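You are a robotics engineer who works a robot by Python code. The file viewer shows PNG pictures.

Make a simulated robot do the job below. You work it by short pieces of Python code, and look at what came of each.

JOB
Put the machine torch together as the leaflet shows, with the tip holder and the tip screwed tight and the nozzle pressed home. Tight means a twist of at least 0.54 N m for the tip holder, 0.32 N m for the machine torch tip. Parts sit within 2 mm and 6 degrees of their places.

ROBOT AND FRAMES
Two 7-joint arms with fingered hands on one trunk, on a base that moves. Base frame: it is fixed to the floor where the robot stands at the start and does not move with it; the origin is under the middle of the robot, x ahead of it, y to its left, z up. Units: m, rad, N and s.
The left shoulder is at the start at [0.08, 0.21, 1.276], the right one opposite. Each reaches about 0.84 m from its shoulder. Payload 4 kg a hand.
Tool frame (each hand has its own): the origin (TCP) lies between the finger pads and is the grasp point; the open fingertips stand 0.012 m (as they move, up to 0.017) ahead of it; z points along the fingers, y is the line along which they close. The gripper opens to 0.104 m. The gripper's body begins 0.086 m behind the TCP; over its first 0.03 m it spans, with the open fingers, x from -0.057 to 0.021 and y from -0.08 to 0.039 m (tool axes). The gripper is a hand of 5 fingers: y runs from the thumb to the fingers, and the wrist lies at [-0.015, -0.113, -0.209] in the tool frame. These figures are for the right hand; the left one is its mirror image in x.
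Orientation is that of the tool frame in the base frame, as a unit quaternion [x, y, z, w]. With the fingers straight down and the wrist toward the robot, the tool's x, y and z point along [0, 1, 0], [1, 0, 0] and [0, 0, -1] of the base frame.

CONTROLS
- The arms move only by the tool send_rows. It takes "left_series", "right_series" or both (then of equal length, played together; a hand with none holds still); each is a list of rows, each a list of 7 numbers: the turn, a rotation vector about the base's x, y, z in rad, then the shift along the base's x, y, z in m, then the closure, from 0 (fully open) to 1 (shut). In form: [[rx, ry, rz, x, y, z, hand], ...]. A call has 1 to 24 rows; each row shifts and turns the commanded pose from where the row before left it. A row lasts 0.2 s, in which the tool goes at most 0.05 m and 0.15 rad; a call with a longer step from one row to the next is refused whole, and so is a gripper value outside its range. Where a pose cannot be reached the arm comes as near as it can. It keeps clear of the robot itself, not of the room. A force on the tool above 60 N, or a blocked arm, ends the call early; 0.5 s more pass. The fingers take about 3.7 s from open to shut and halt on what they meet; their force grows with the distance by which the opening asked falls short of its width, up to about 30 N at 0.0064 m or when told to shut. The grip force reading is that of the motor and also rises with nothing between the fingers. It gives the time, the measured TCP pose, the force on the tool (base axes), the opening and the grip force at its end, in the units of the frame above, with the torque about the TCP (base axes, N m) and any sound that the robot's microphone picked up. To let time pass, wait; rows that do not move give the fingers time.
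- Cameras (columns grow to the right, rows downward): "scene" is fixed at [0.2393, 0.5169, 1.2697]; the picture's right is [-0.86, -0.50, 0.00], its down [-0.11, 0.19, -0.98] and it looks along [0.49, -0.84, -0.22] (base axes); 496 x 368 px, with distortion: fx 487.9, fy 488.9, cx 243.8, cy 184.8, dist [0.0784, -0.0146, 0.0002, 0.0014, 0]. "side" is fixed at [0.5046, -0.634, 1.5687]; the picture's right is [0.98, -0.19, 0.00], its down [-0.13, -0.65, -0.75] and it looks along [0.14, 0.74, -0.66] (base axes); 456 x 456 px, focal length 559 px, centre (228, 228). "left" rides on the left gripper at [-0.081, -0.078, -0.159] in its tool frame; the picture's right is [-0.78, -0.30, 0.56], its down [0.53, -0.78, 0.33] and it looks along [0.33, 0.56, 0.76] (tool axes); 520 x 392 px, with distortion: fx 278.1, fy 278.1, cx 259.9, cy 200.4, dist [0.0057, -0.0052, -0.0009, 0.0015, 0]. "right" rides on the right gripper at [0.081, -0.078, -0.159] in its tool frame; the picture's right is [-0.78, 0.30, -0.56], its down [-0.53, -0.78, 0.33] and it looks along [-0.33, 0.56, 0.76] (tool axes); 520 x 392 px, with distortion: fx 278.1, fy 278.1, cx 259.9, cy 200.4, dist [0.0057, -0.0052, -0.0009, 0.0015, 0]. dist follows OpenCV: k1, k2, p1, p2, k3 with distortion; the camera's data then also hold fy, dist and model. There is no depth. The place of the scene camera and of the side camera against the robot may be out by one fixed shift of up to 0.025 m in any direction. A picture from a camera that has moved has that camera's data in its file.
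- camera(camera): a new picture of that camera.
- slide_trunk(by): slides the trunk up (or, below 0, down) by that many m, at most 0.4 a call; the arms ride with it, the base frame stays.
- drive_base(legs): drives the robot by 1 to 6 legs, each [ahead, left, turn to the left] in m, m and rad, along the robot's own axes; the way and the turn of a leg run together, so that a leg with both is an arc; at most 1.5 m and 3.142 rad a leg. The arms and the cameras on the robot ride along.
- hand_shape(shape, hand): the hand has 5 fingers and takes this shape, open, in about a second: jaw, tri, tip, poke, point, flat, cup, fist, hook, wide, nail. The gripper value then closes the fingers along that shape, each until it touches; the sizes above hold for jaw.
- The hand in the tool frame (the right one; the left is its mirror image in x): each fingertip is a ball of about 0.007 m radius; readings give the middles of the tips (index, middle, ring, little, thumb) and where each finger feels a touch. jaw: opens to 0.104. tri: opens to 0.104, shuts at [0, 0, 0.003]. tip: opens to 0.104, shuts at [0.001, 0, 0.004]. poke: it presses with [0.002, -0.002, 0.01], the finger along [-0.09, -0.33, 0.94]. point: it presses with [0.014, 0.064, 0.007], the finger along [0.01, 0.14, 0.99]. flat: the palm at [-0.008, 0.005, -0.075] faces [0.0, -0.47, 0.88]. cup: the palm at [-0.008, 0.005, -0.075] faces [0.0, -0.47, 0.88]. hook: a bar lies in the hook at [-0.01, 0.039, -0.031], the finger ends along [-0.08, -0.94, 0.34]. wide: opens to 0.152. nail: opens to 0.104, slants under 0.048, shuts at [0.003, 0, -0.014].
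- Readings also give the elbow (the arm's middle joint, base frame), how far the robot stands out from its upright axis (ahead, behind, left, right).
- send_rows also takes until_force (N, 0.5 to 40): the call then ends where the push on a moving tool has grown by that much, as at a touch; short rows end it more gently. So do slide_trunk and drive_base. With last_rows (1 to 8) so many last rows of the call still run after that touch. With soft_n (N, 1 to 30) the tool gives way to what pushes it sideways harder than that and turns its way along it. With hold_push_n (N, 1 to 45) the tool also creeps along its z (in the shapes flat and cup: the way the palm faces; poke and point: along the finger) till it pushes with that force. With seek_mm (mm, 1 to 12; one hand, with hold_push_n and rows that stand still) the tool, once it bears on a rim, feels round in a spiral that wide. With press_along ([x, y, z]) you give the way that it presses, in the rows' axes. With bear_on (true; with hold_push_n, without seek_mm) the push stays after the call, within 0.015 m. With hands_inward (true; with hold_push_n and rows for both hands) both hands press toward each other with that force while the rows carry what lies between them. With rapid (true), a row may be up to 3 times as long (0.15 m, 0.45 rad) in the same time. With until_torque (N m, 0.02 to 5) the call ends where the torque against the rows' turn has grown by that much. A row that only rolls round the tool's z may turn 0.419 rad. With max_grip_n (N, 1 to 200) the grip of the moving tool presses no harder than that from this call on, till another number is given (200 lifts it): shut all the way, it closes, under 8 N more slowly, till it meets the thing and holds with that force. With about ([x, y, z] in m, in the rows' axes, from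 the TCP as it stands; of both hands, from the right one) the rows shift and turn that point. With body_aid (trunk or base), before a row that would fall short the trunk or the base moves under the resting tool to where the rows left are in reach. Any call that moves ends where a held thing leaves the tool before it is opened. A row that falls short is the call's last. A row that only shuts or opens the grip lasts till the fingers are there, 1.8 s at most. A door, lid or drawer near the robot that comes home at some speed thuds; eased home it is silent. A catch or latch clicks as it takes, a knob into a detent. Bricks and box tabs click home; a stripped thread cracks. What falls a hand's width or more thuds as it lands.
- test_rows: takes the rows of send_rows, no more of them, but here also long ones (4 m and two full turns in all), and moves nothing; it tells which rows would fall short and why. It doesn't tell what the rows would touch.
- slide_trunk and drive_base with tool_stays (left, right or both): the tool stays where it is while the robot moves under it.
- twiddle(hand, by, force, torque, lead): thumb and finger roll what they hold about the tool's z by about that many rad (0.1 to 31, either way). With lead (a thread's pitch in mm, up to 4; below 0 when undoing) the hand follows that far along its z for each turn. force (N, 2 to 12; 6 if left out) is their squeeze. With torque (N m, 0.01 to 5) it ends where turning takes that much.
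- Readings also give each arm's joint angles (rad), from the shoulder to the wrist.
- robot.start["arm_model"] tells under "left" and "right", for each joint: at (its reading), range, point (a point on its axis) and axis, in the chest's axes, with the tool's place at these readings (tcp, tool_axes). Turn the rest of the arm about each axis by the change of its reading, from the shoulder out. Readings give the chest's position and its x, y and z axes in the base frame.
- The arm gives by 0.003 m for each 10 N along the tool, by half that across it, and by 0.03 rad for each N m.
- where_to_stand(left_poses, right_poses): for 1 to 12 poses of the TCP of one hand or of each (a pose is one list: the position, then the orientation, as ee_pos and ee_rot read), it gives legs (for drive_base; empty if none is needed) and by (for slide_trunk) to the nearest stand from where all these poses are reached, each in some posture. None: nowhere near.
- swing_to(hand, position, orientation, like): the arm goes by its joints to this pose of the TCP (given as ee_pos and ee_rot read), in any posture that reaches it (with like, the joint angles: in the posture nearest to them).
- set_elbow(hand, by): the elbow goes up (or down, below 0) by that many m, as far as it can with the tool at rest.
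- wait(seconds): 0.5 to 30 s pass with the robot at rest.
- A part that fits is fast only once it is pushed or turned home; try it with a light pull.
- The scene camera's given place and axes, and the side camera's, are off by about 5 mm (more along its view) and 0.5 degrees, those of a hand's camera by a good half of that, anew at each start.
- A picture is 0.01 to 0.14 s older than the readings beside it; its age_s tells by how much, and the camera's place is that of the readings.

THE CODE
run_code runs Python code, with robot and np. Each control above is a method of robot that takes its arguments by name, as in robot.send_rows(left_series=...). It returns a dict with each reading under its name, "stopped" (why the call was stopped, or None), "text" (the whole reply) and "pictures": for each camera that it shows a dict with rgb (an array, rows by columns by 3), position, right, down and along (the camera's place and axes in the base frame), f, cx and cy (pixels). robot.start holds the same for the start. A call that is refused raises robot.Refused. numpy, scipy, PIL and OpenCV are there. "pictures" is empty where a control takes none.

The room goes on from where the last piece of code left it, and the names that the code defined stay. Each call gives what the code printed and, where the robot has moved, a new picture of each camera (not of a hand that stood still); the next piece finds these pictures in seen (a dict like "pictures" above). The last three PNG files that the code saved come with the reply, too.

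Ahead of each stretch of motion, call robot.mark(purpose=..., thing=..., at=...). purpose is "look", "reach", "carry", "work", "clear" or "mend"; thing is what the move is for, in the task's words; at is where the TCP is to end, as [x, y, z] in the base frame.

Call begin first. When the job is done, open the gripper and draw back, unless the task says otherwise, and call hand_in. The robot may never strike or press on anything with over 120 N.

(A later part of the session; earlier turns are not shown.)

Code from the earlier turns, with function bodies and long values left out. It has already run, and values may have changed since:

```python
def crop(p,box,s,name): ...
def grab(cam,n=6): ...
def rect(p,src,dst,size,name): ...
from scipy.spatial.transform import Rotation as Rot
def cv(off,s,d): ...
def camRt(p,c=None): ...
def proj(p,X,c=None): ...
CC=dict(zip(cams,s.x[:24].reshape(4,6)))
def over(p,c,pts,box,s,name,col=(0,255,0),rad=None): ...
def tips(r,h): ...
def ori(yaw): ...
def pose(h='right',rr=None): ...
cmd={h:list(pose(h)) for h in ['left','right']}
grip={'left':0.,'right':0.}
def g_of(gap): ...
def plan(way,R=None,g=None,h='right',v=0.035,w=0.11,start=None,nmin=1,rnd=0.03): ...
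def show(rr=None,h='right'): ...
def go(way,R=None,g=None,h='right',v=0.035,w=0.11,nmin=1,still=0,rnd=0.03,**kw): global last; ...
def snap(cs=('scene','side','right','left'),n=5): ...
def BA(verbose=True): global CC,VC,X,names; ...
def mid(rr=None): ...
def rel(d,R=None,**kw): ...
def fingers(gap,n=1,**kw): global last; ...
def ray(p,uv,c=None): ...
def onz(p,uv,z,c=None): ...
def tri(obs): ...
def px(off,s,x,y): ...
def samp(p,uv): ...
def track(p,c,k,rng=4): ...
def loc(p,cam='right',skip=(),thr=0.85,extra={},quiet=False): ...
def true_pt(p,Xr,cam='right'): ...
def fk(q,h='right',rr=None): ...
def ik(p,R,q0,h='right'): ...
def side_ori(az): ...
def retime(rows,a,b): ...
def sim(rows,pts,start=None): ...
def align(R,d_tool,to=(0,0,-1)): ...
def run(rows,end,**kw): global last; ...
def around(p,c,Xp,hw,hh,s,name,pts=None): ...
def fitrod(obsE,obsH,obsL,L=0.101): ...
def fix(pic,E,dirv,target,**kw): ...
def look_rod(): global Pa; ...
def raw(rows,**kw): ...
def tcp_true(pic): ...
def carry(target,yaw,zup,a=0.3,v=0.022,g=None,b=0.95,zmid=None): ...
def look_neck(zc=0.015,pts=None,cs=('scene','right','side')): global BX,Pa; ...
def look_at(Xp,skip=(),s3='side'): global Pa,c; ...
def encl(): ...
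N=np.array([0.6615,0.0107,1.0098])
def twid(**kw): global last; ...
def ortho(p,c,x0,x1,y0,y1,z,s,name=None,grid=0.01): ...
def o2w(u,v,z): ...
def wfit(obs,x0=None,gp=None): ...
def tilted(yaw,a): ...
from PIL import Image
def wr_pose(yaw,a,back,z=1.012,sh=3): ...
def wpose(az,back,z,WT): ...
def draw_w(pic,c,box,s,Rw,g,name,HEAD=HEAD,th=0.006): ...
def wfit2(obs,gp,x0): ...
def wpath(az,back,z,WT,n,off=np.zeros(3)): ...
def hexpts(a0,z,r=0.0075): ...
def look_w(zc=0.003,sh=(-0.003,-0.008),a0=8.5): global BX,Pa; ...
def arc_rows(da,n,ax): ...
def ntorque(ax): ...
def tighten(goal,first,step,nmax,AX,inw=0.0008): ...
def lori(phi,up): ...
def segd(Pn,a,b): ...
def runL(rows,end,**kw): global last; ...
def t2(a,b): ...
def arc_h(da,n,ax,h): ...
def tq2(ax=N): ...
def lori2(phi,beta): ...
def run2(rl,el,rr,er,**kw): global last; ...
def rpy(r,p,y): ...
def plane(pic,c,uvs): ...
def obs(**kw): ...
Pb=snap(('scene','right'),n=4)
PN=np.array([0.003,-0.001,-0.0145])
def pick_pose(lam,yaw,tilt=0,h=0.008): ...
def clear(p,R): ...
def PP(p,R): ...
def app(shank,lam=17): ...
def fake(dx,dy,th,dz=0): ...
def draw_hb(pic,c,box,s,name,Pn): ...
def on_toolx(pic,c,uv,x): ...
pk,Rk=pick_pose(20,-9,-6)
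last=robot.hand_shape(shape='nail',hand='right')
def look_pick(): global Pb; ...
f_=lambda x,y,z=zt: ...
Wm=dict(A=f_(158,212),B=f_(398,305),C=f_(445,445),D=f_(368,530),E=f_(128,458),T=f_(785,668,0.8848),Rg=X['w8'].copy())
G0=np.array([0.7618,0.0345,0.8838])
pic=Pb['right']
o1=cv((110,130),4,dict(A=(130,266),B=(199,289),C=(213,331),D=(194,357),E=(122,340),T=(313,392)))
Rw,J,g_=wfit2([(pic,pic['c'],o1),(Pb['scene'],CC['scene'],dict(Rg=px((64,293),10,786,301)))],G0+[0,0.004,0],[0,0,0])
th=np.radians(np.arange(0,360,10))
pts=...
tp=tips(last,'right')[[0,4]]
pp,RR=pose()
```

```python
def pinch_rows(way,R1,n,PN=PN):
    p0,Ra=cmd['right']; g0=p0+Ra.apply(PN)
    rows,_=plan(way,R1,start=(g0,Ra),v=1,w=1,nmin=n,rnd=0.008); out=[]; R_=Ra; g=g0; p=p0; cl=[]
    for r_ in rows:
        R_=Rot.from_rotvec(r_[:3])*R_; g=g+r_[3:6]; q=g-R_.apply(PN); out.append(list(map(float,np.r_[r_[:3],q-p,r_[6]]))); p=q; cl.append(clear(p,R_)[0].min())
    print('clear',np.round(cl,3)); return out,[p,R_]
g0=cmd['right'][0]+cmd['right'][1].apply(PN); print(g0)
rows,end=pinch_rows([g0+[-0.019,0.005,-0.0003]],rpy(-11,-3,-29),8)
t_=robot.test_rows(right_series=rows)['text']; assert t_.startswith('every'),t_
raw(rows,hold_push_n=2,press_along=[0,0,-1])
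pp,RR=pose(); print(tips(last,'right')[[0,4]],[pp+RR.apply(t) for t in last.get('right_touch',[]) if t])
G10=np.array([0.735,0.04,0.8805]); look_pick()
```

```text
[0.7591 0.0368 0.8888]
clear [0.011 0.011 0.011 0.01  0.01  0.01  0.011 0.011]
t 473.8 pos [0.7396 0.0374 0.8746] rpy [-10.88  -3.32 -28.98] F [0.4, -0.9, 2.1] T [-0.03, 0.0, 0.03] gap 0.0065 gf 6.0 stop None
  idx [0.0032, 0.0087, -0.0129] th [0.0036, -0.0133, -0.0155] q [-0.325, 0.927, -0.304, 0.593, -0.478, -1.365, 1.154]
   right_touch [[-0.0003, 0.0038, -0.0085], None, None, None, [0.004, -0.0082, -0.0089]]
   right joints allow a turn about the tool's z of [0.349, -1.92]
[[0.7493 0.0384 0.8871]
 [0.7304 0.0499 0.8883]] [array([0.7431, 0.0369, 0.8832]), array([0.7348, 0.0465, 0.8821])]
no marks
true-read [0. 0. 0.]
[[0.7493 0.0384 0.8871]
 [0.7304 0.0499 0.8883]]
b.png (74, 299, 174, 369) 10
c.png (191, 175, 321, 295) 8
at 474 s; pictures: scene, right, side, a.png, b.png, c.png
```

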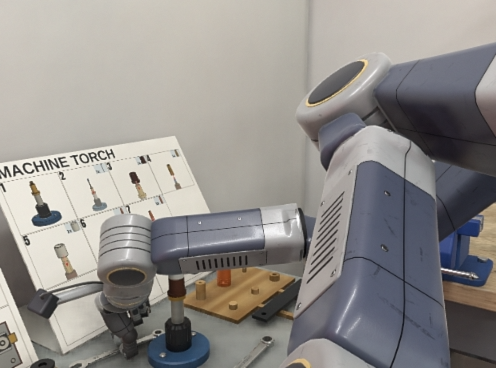

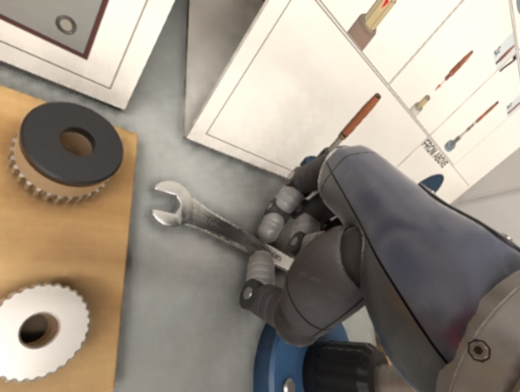

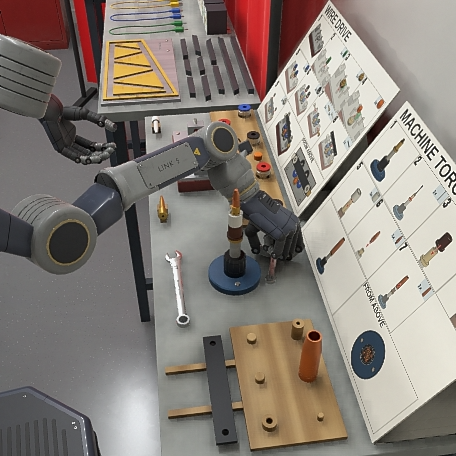

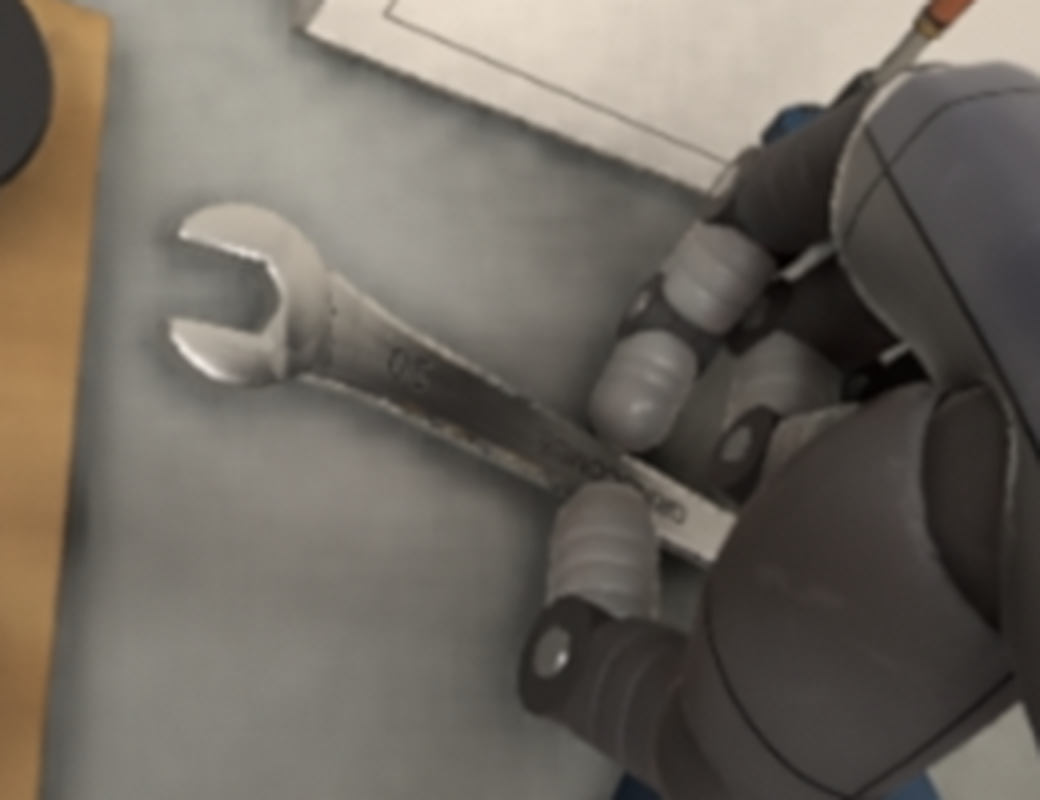

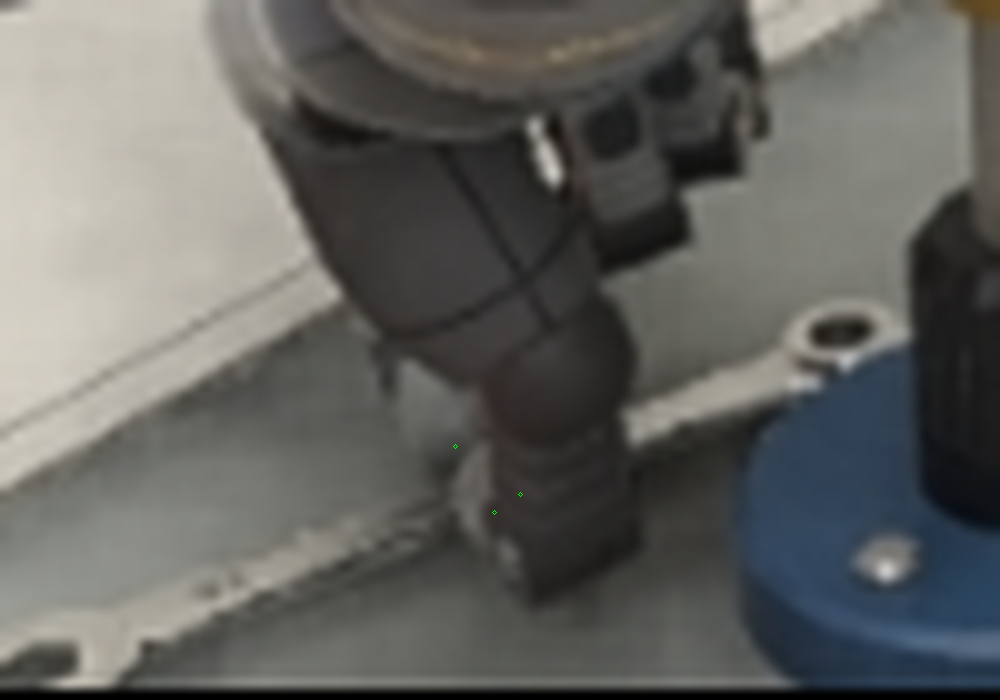

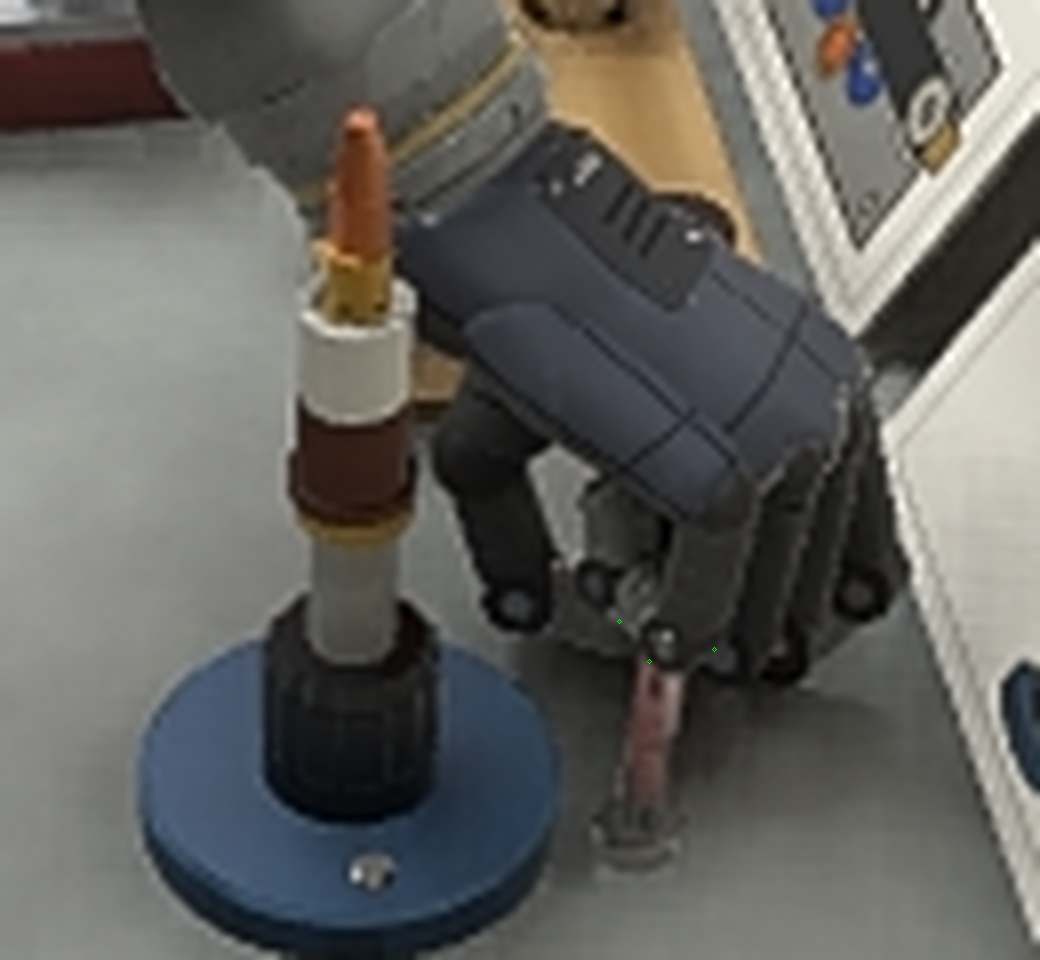

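```python
look_pick()
```

```text
no marks
true-read [0. 0. 0.]
[[0.7493 0.0384 0.8871]
 [0.7304 0.0499 0.8883]]
b.png (74, 299, 174, 369) 10
c.png (191, 175, 321, 295) 8
at 474 s; pictures: a.png, b.png, c.png
```

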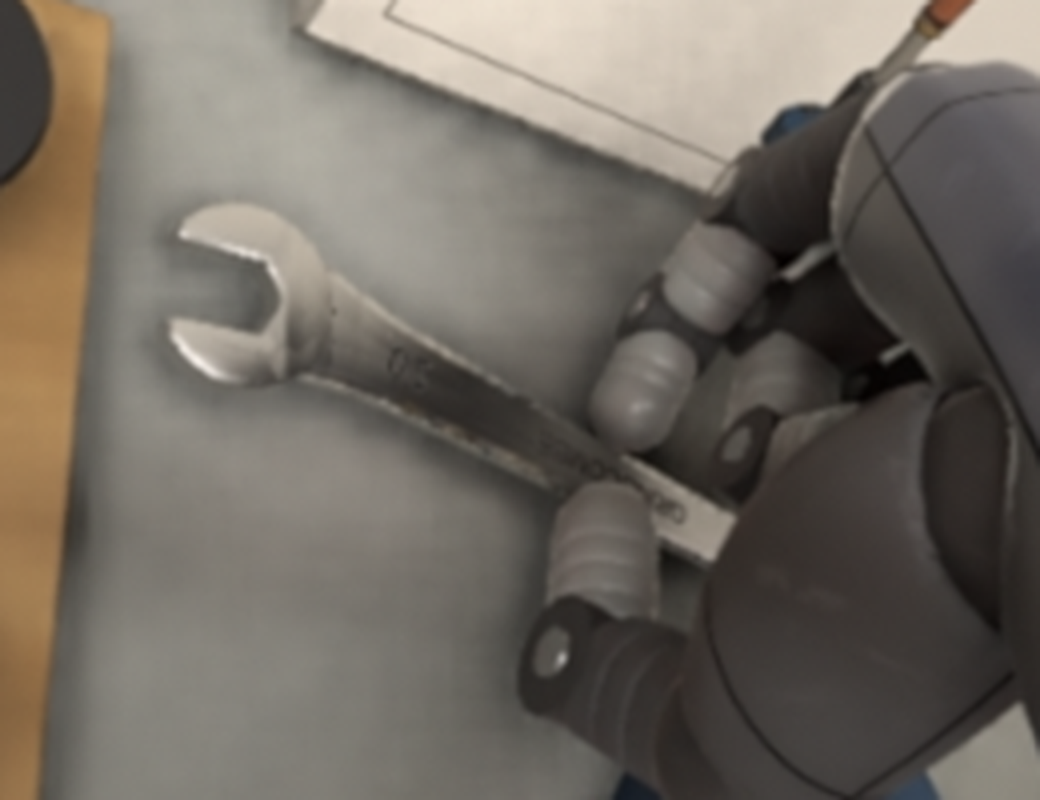

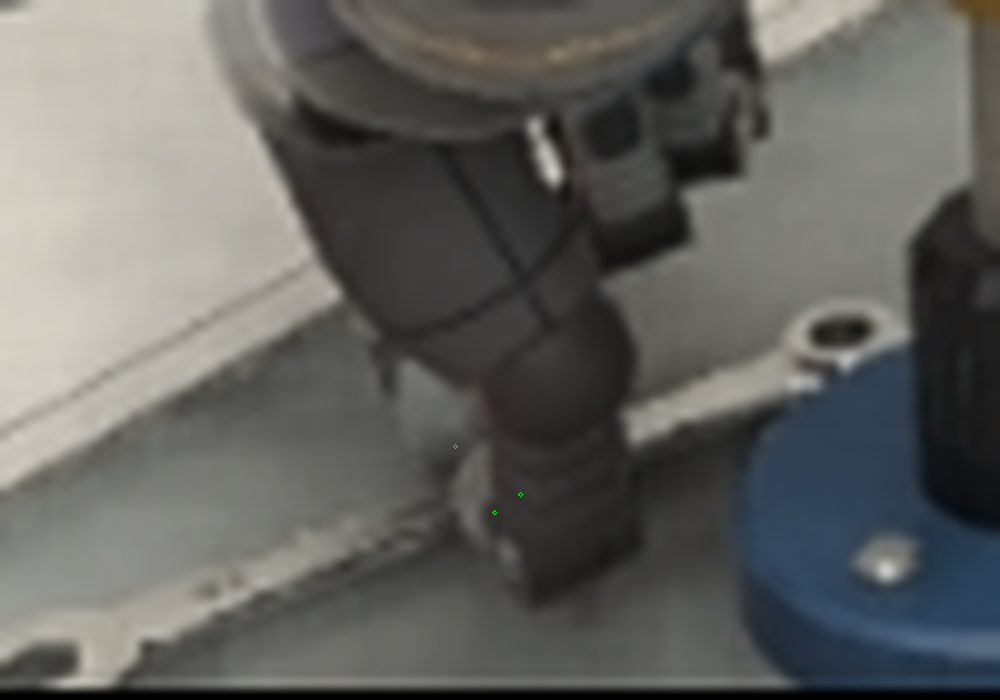

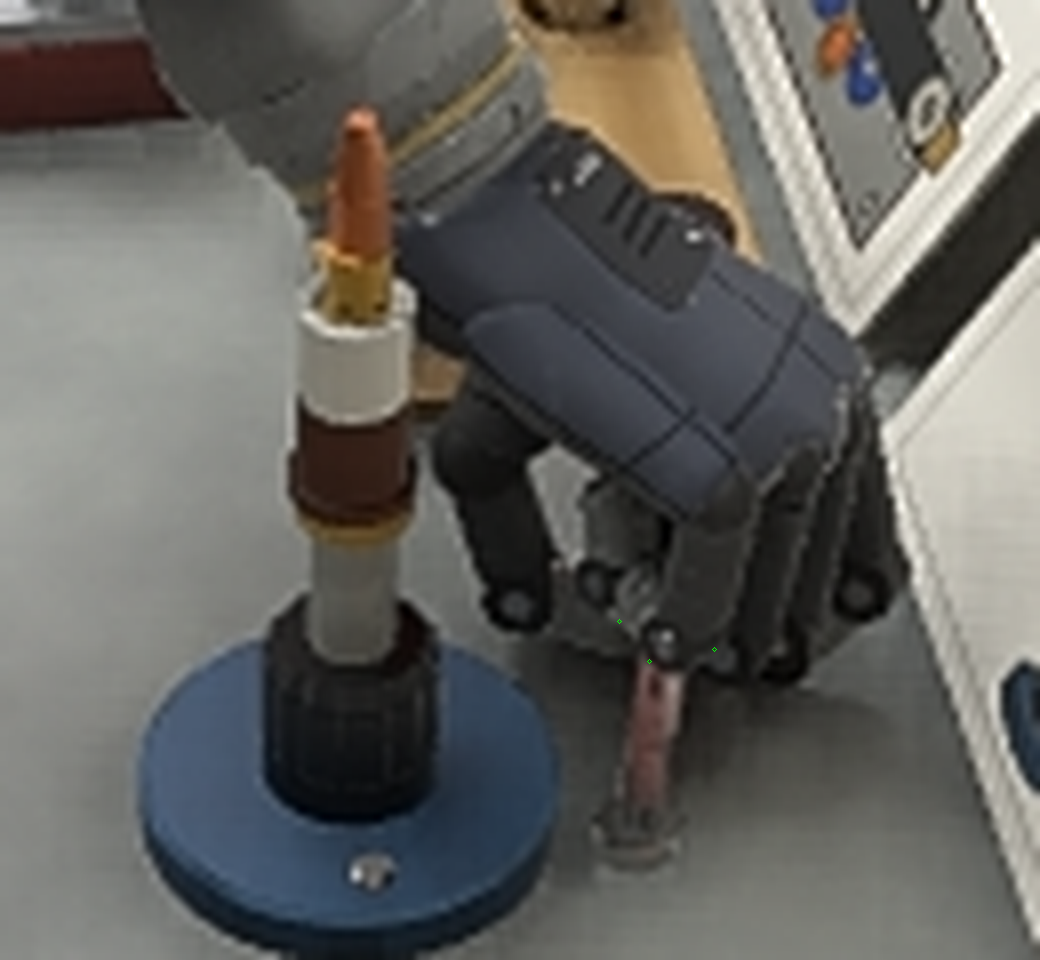

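```python
Pb['right']['c']=CC['right']
o_r={k:px((110,130),4,*v) for k,v in dict(A=(181,233),B=(266,256),C=(282,297),D=(260,333),E=(175,319)).items()}
o_s={'Rg':px((74,299),10,840,330)}
o_d={'Rg':px((191,175),8,640,832)}
for k,v in o_r.items(): print(k,onz(Pb['right'],v,0.885,CC['right']) if True else None)
print(onz(Pb['scene'],o_s['Rg'],0.8896,CC['scene']), onz(Pb['side'],o_d['Rg'],0.8896,CC['side']))
Rw,J,g=wfit2([(Pb['right'],CC['right'],o_r),(Pb['scene'],CC['scene'],o_s),(Pb['side'],CC['side'],o_d)],np.array([0.739,0.044,0.8838]),[0,0,-0.3])
print(Rw.as_euler('zyx',degrees=True))
```

```text
A [[0.7704 0.1146 0.885 ]]
B [[0.7693 0.1029 0.885 ]]
C [[0.7639 0.1007 0.885 ]]
D [[0.7587 0.1039 0.885 ]]
E [[0.7592 0.1152 0.885 ]]
[[ 0.7183 -0.0115  0.8896]] [[ 0.7186 -0.0146  0.8896]]
[ 0.6  0.5  0.3  0.4  1.2  2.3 -0.9 -0.5 -0.4 -1.7 -1.3  0.9  0.4 -1.6  2.2 -0.3 -1.2]
grip pt [0.7434 0.0435 0.8815] jaw [0.7657 0.1044 0.8791] az 84.35295327562201 normal [-0.0625  0.045   0.997 ]
[-18.2193  -3.585   -2.5819]
at 474 s; pictures: none, as the robot has not moved
```

```python
p,R=pose(); print([p+R.apply(t) for t in last['right_touch'] if t is not None], cmd['right'][0])
robot.mark(purpose='carry',thing='10 mm wrench',at=[0.727,0.045,0.885])
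raw([[0,0,0,0,0,0.003],[0,0,0,0,0,0.005],[0,0,0,0,0,0.0045]])
def quick():
    global Pb
    Pb=snap(('scene','right','side'),n=1)
    Image.fromarray(Pb['right']['rgb']).crop((110,130,370,330)).resize((1040,800),Image.LANCZOS).save('a.png')
    around(Pb['scene'],CC['scene'],G10+[0,0,0.025],60,35,9,'b.png',[])
    around(Pb['side'],CC['side'],G10+[-0.03,0,0.06],65,60,8,'c.png',[])
quick()
```

```text
[array([0.7431, 0.0369, 0.8832]), array([0.7348, 0.0465, 0.8821])] [0.7396 0.0374 0.8746]
t 474.8 pos [0.7381 0.0373 0.8884] rpy [-10.88  -3.32 -28.98] F [-0.2, -0.5, -0.2] T [0.01, 0.0, 0.0] gap 0.0069 gf 3.3 stop None
  idx [0.0034, 0.0094, -0.0132] th [0.0034, -0.0133, -0.0146] q [-0.319, 0.922, -0.302, 0.648, -0.476, -1.405, 1.127]
   right_touch [[-0.001, 0.0046, -0.0082], None, None, None, [0.0005, -0.0081, -0.0074]]
   right joints allow a turn about the tool's z of [0.349, -1.92]
b.png (64, 299, 184, 369) 9
c.png (191, 175, 321, 295) 8
at 475 s; pictures: scene, right, side, a.png, b.png, c.png
```

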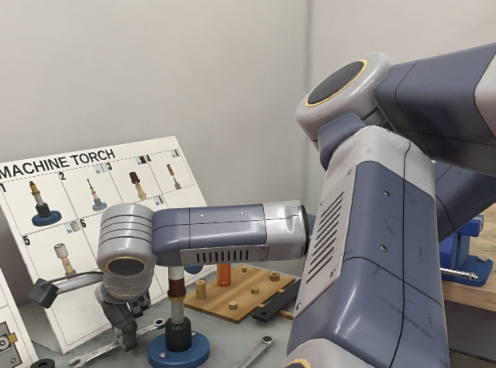

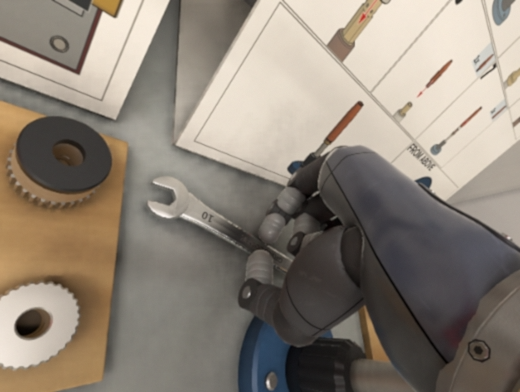

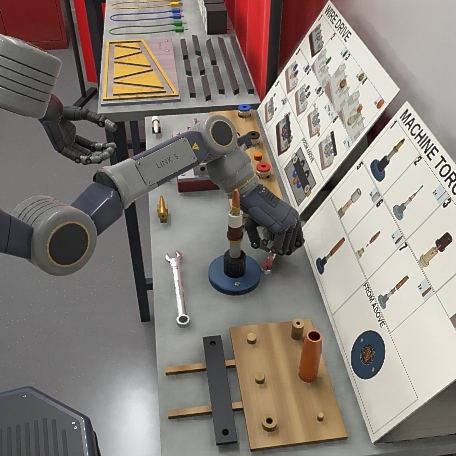

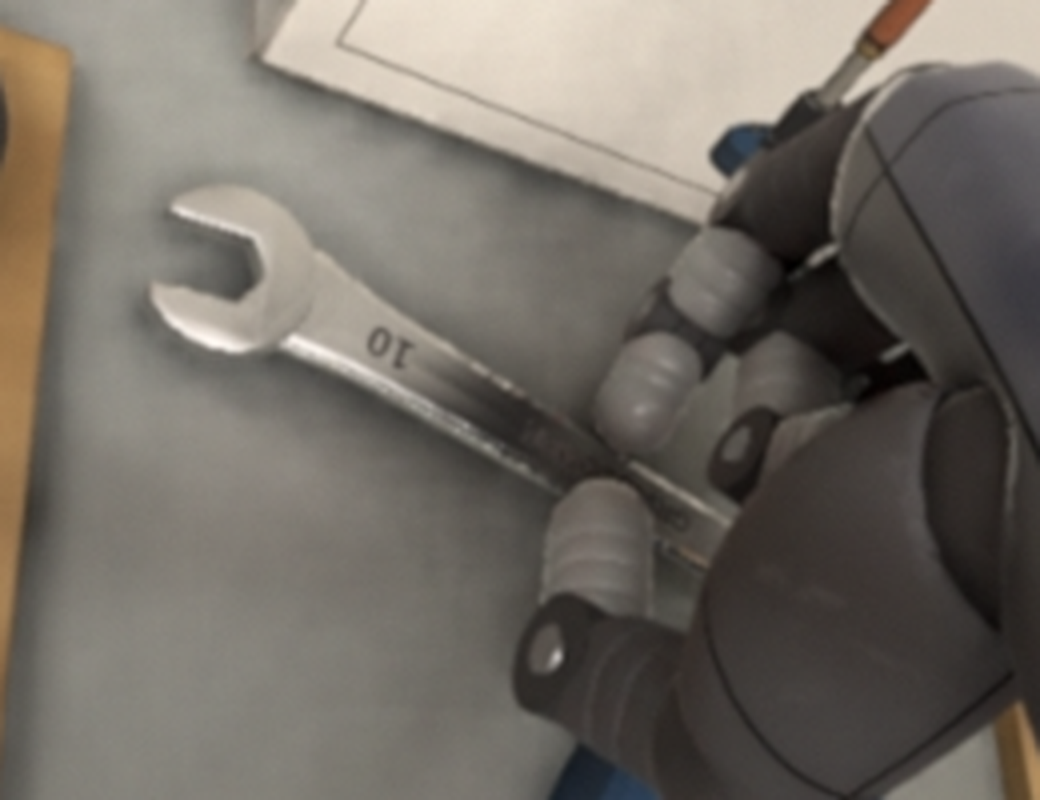

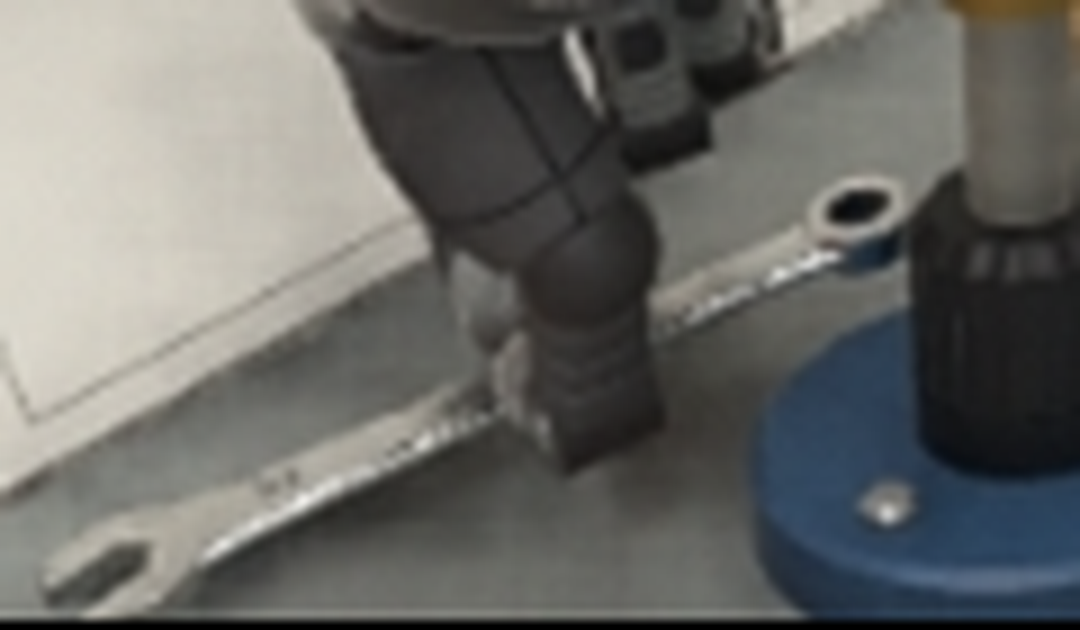

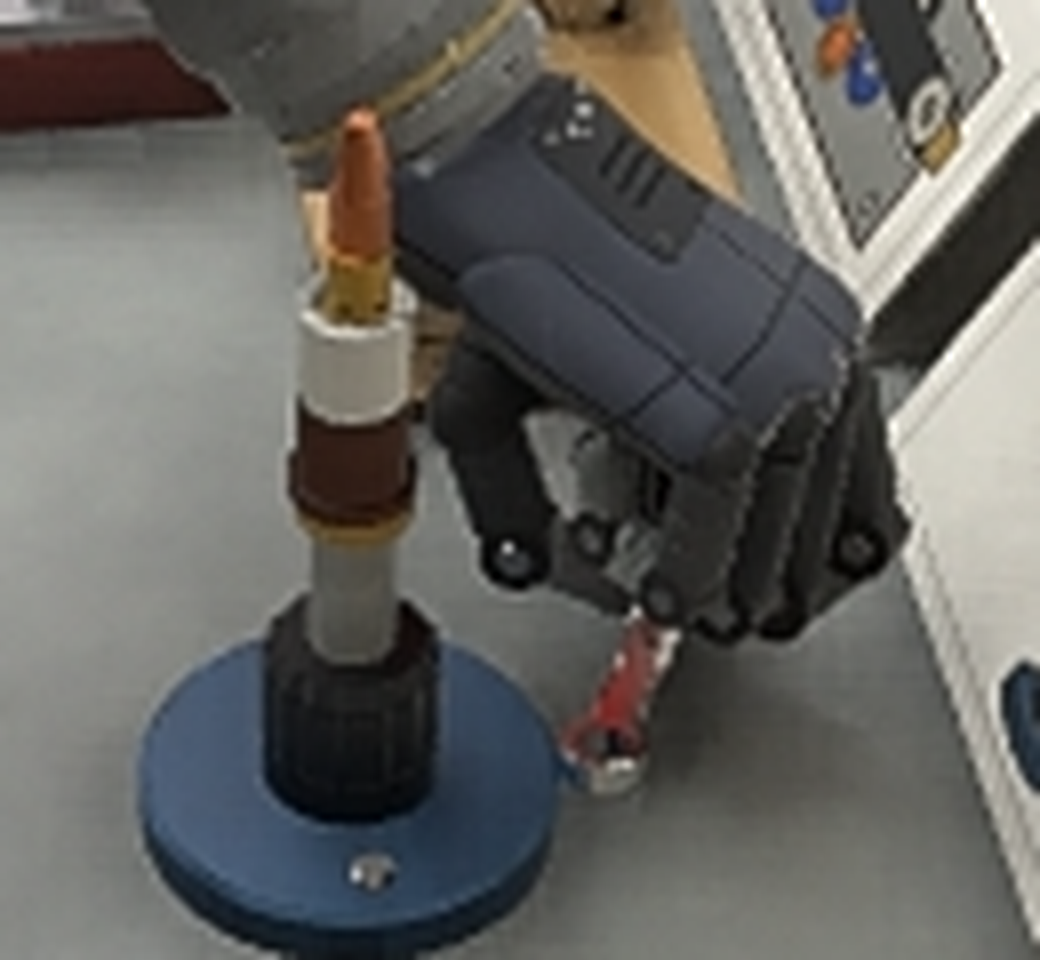

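```python
o_r={k:px((110,130),4,*v) for k,v in dict(A=(172,207),B=(252,233),C=(263,270),D=(238,302),E=(152,284)).items()}
o_s={'Rg':px((64,299),9,858,204)}
o_d={'Rg':px((191,175),8,606,742)}
Rg=tri([(Pb['scene'],o_s['Rg'],CC['scene']),(Pb['side'],o_d['Rg'],CC['side'])]); print(Rg)
print(tri([(Pb['scene'],px((74,299),10,840,330),CC['scene']),(Pb['side'],px((191,175),8,640,832),CC['side'])]))
Rw,J,g=wfit2([(Pb['right'],CC['right'],o_r),(Pb['scene'],CC['scene'],o_s),(Pb['side'],CC['side'],o_d)],np.array([0.739,0.044,0.895]),[0,0,-0.3])
print(Rw.as_euler('zyx',degrees=True))
```

```text
(array([ 0.7117, -0.0076,  0.9106]), array([-0.15, -0.09, -0.14,  0.13]))
(array([ 0.7194, -0.0131,  0.8883]), array([ 0.18,  0.11,  0.16, -0.16]))
[-0.6  0.5  0.8 -0.5  1.7  2.4 -1.1 -0.2  0.8 -0.9 -3.6  2.1 -0.1 -1.5  1.9  0.4 -0.9]
grip pt [0.7427 0.0448 0.8933] jaw [0.7715 0.1013 0.8794] az 77.48622466107486 normal [-0.1981  0.3112  0.9295]
[-24.8536 -11.4233 -18.5091]
at 475 s; pictures: none, as the robot has not moved
```

```python
p0,Ra=cmd['right']; g0=p0+Ra.apply(PN); print(g0,p0,pose()[0])
for a in [(-11,-3,-39),(-11,-3,-42),(-10,-3,-42),(-12,-3,-41),(-9,-3,-44)]:
    print(a); rows,end=pinch_rows([g0+[-0.0095,0.0062,0.0]],rpy(*a),4)
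```

```text
[0.7408 0.0432 0.9007] [0.7396 0.0374 0.8871] [0.7381 0.0373 0.8884]
(-11, -3, -39)
clear [0.015 0.017 0.016 0.017]
(-11, -3, -42)
clear [0.015 0.017 0.017 0.018]
(-10, -3, -42)
clear [0.015 0.016 0.016 0.016]
(-12, -3, -41)
clear [0.016 0.018 0.018 0.019]
(-9, -3, -44)
clear [0.015 0.016 0.015 0.015]
at 475 s; pictures: none, as the robot has not moved
```

```python
rows,end=pinch_rows([g0+[-0.0085,0.0055,0.0],g0+[-0.0095,0.0062,-0.003]],rpy(-11,-3,-39),5)
run(rows,end); quick()
```

```text
clear [0.014 0.017 0.016 0.016 0.017]
t 476.4 pos [0.7272 0.0424 0.8862] rpy [-11.    -2.53 -39.05] F [0.5, -0.7, -0.5] T [0.01, -0.02, 0.0] gap 0.0058 gf 2.6 stop None
  idx [0.0034, 0.0094, -0.0132] th [0.0029, -0.0123, -0.0149] q [-0.377, 1.002, -0.274, 0.494, -0.487, -1.475, 1.304]
   right_touch [[-0.0011, 0.0045, -0.0071], None, None, None, [-0.001, -0.0082, -0.0082]]
   right joints allow a turn about the tool's z of [0.175, -2.094]
b.png (64, 299, 184, 369) 9
c.png (191, 175, 321, 295) 8
at 476 s; pictures: scene, right, side, a.png, b.png, c.png
```

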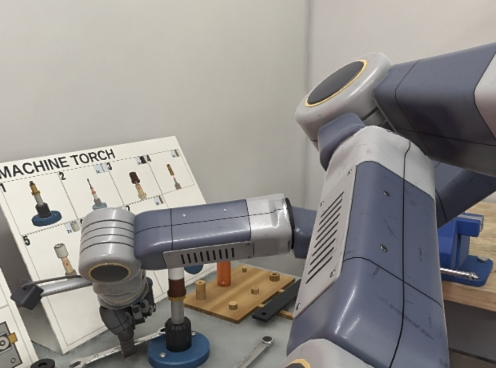

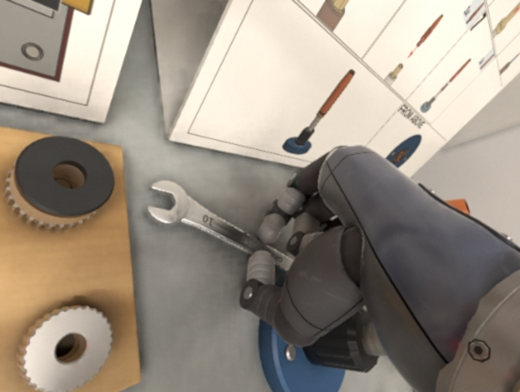

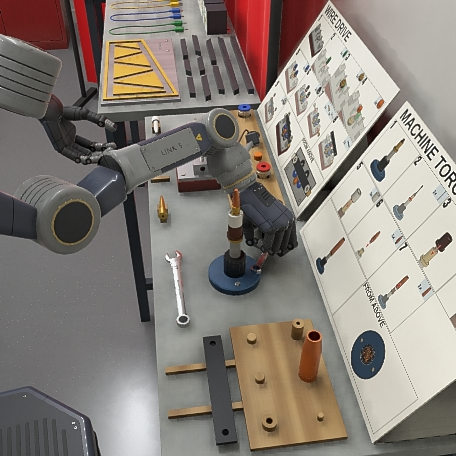

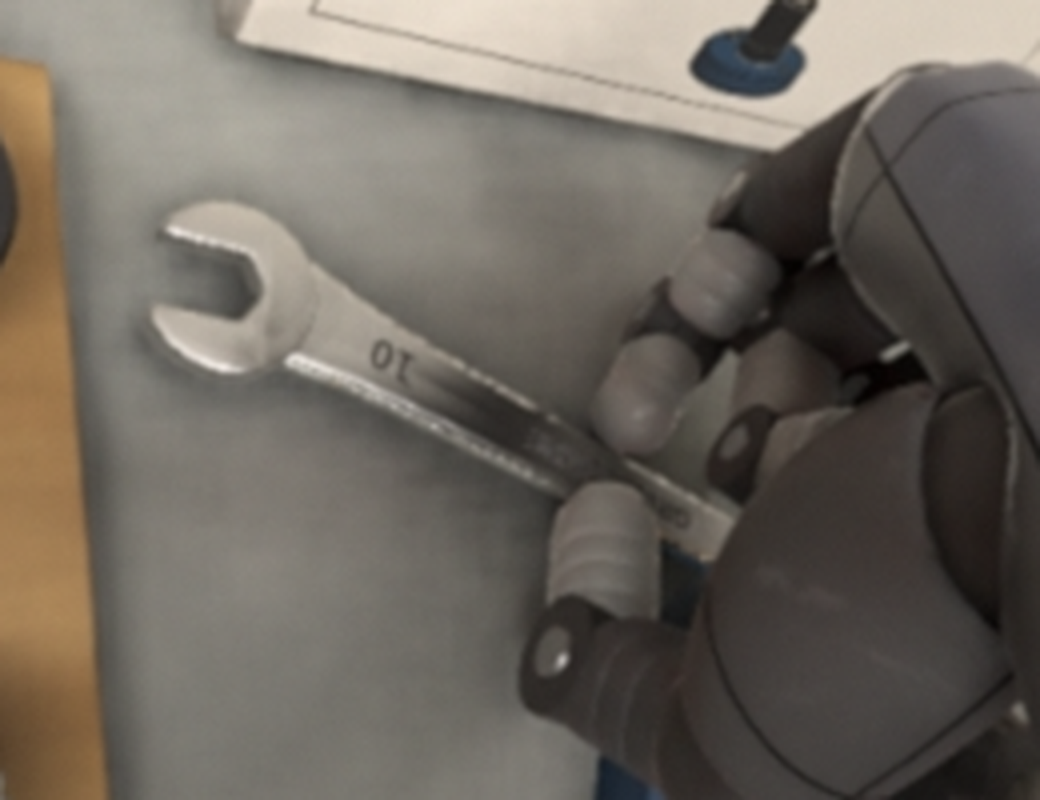

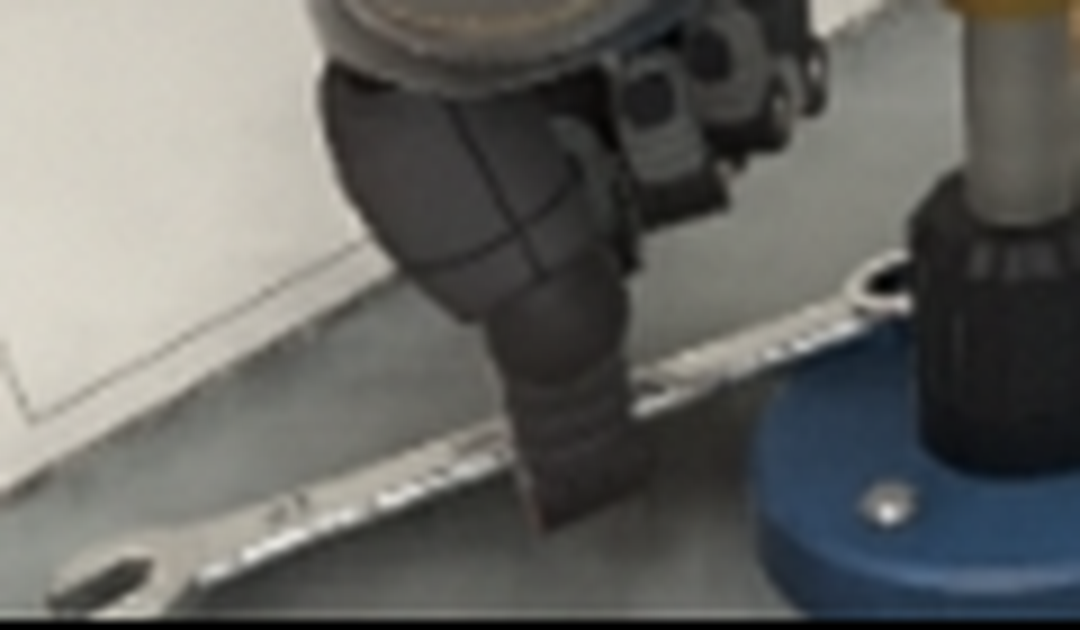

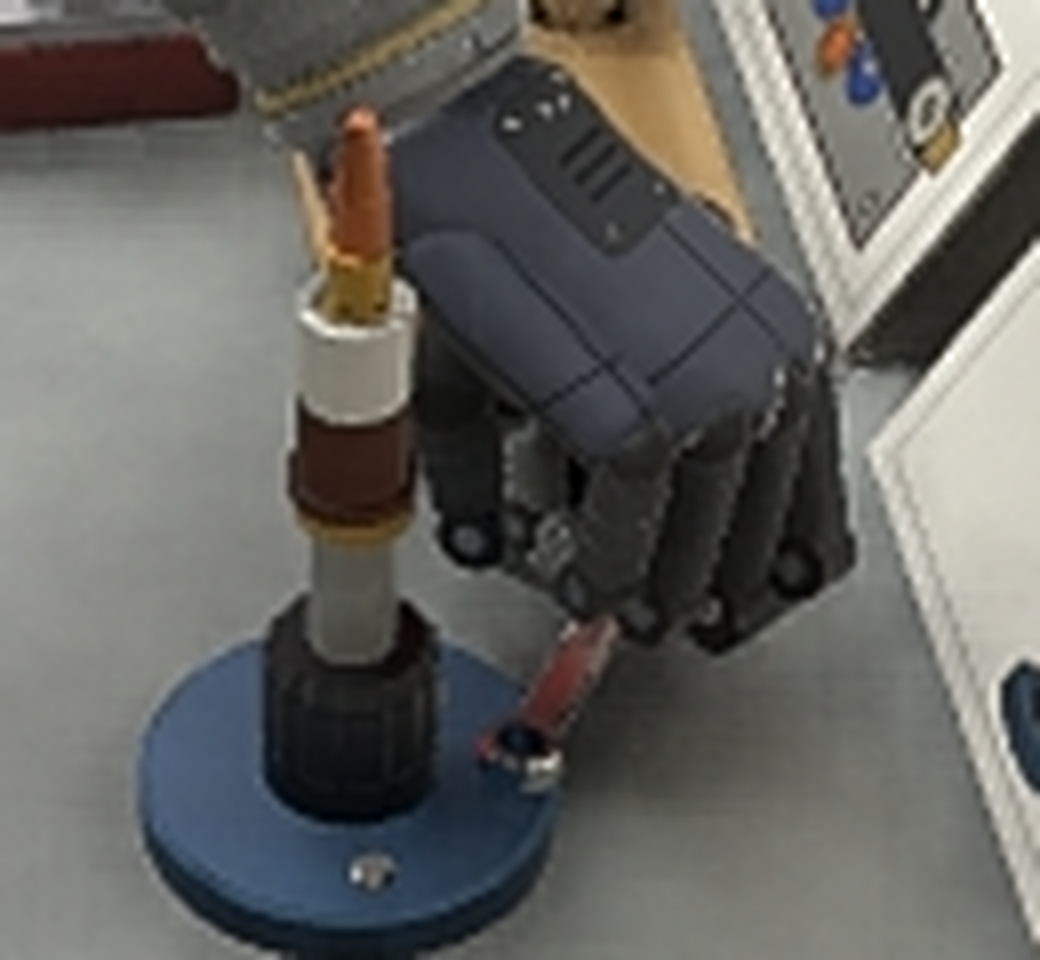

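```python
print(tri([(Pb['scene'],px((64,299),9,893,279),CC['scene']),(Pb['side'],px((191,175),8,521,740),CC['side'])]))
robot.mark(purpose='reach',thing='10 mm wrench',at=[0.729,0.050,0.895])
raw([[0,0,0,0,0,-0.001,0.80]])
raw([[0,0,0,0,0,0,0.80]])
quick()
```

```text
(array([0.6963, 0.0016, 0.9055]), array([ 0.09,  0.06,  0.09, -0.08]))
t 477.1 pos [0.7281 0.0432 0.8825] rpy [-11.19  -2.67 -38.93] F [0.4, 0.2, 0.3] T [0.04, 0.01, 0.0] gap 0.0129 gf 0.0 stop None
  idx [0.0031, 0.0136, -0.0128] th [0.0016, -0.0178, -0.0155] q [-0.379, 1.007, -0.276, 0.476, -0.487, -1.464, 1.311]
   right joints allow a turn about the tool's z of [0.175, -2.094]
t 477.7 pos [0.7282 0.0433 0.8829] rpy [-11.04  -2.62 -38.93] F [-0.1, 0.1, -0.1] T [0.0, 0.0, -0.03] gap 0.0214 gf 0.1 stop None
  idx [0.0028, 0.0177, -0.0136] th [0.0021, -0.0189, -0.0149] q [-0.379, 1.007, -0.276, 0.478, -0.487, -1.466, 1.311]
   left_mean force [-0.01, 0.25, 0.1]
   right_mean force [0.02, 0.17, 0.11]
   right joints allow a turn about the tool's z of [0.175, -2.094]
b.png (64, 299, 184, 369) 9
c.png (191, 175, 321, 295) 8
at 478 s; pictures: scene, right, side, a.png, b.png, c.png
```

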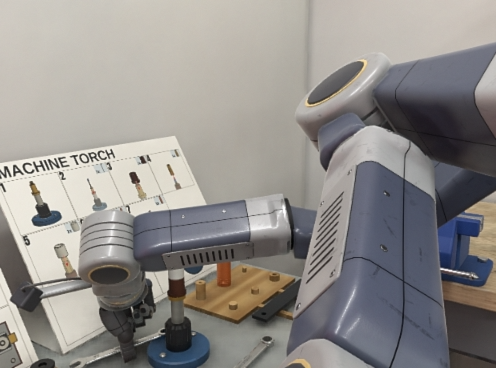

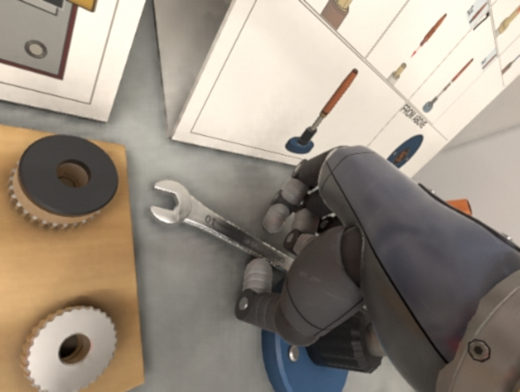

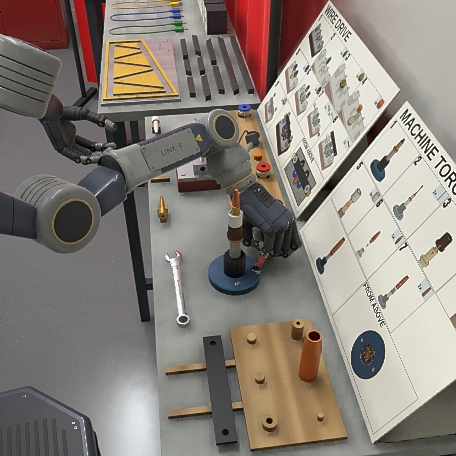

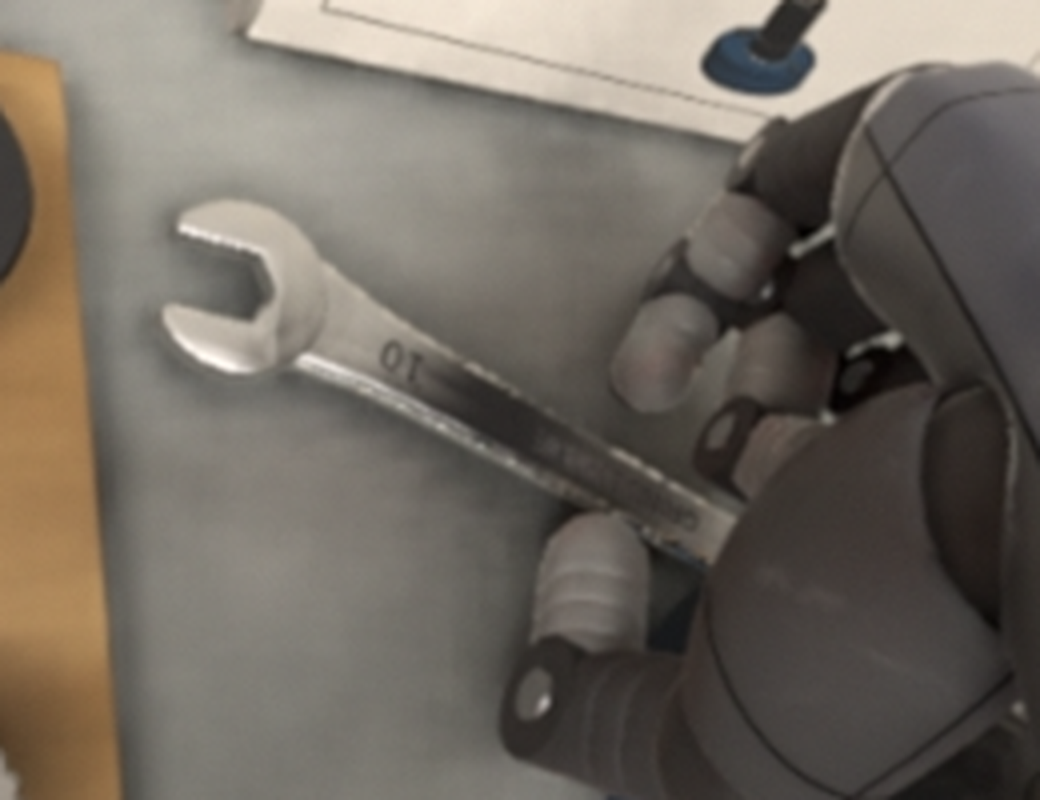

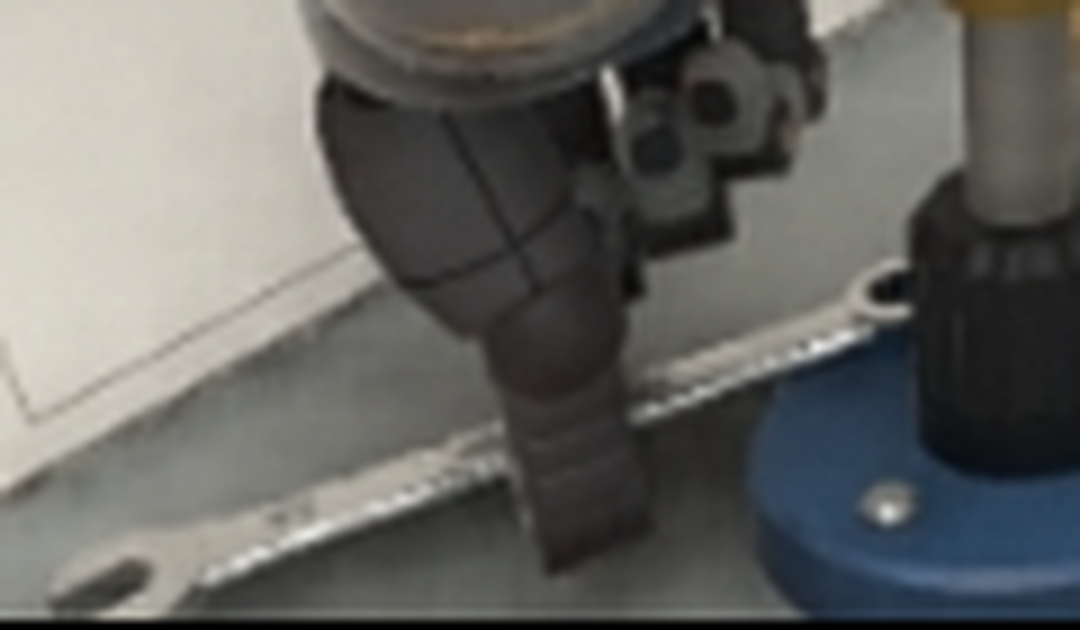

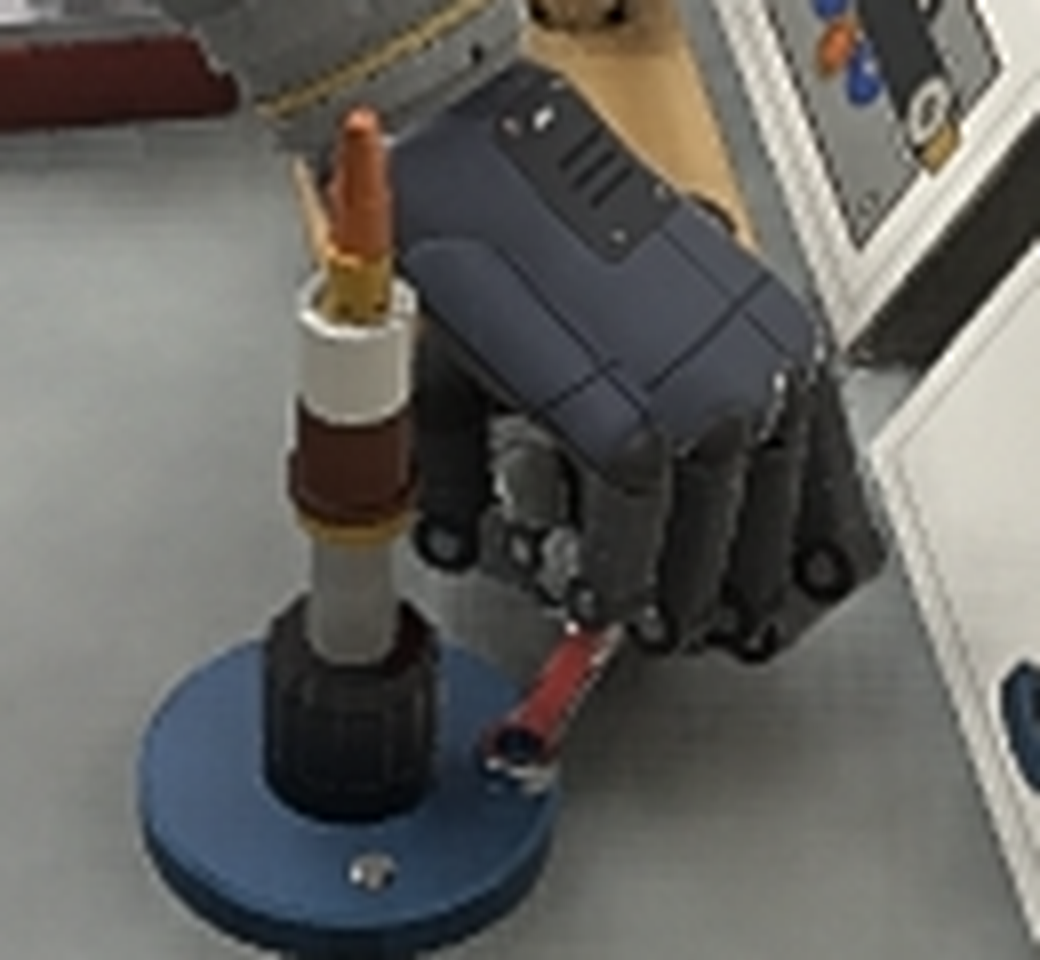

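```python
Pb0=Pb
Rt=rpy(-8,0,-37)
go([[0.7315,0.0535,0.910]],Rt,nmin=3)
last=robot.hand_shape(shape='tri',hand='right'); grip['right']=0; show()
Pb1=snap(('scene','right','side'),n=4)
Image.fromarray(Pb1['right']['rgb']).crop((110,130,370,330)).resize((1040,800),Image.LANCZOS).save('a.png')
around(Pb1['scene'],CC['scene'],G10+[0,0,0.025],60,35,9,'b.png',[])
around(Pb1['side'],CC['side'],G10+[-0.03,0,0.06],65,60,8,'c.png',[])
```

```text
t 478.9 pos [0.731  0.0528 0.9101] rpy [ -8.     0.39 -37.15] F [-0.1, 0.0, -0.2] T [0.01, -0.02, -0.03] gap 0.0214 gf 0.0 stop None
  idx [0.0028, 0.0177, -0.0136] th [0.0021, -0.0189, -0.0149] q [-0.356, 0.997, -0.244, 0.609, -0.443, -1.506, 1.22]
   right joints allow a turn about the tool's z of [0.175, -2.094]
t 479.8 pos [0.7309 0.0527 0.9099] rpy [ -8.     0.39 -37.15] F [0.0, -0.1, 0.6] T [-0.01, 0.04, 0.02] gap 0.0957 gf 0.1 stop None
  idx [0.0071, 0.0579, 0.0026] th [0.0015, -0.0581, 0.002] q [-0.356, 0.997, -0.244, 0.609, -0.443, -1.506, 1.222]
b.png (64, 299, 184, 369) 9
c.png (191, 175, 321, 295) 8
at 480 s; pictures: scene, right, side, a.png, b.png, c.png
```

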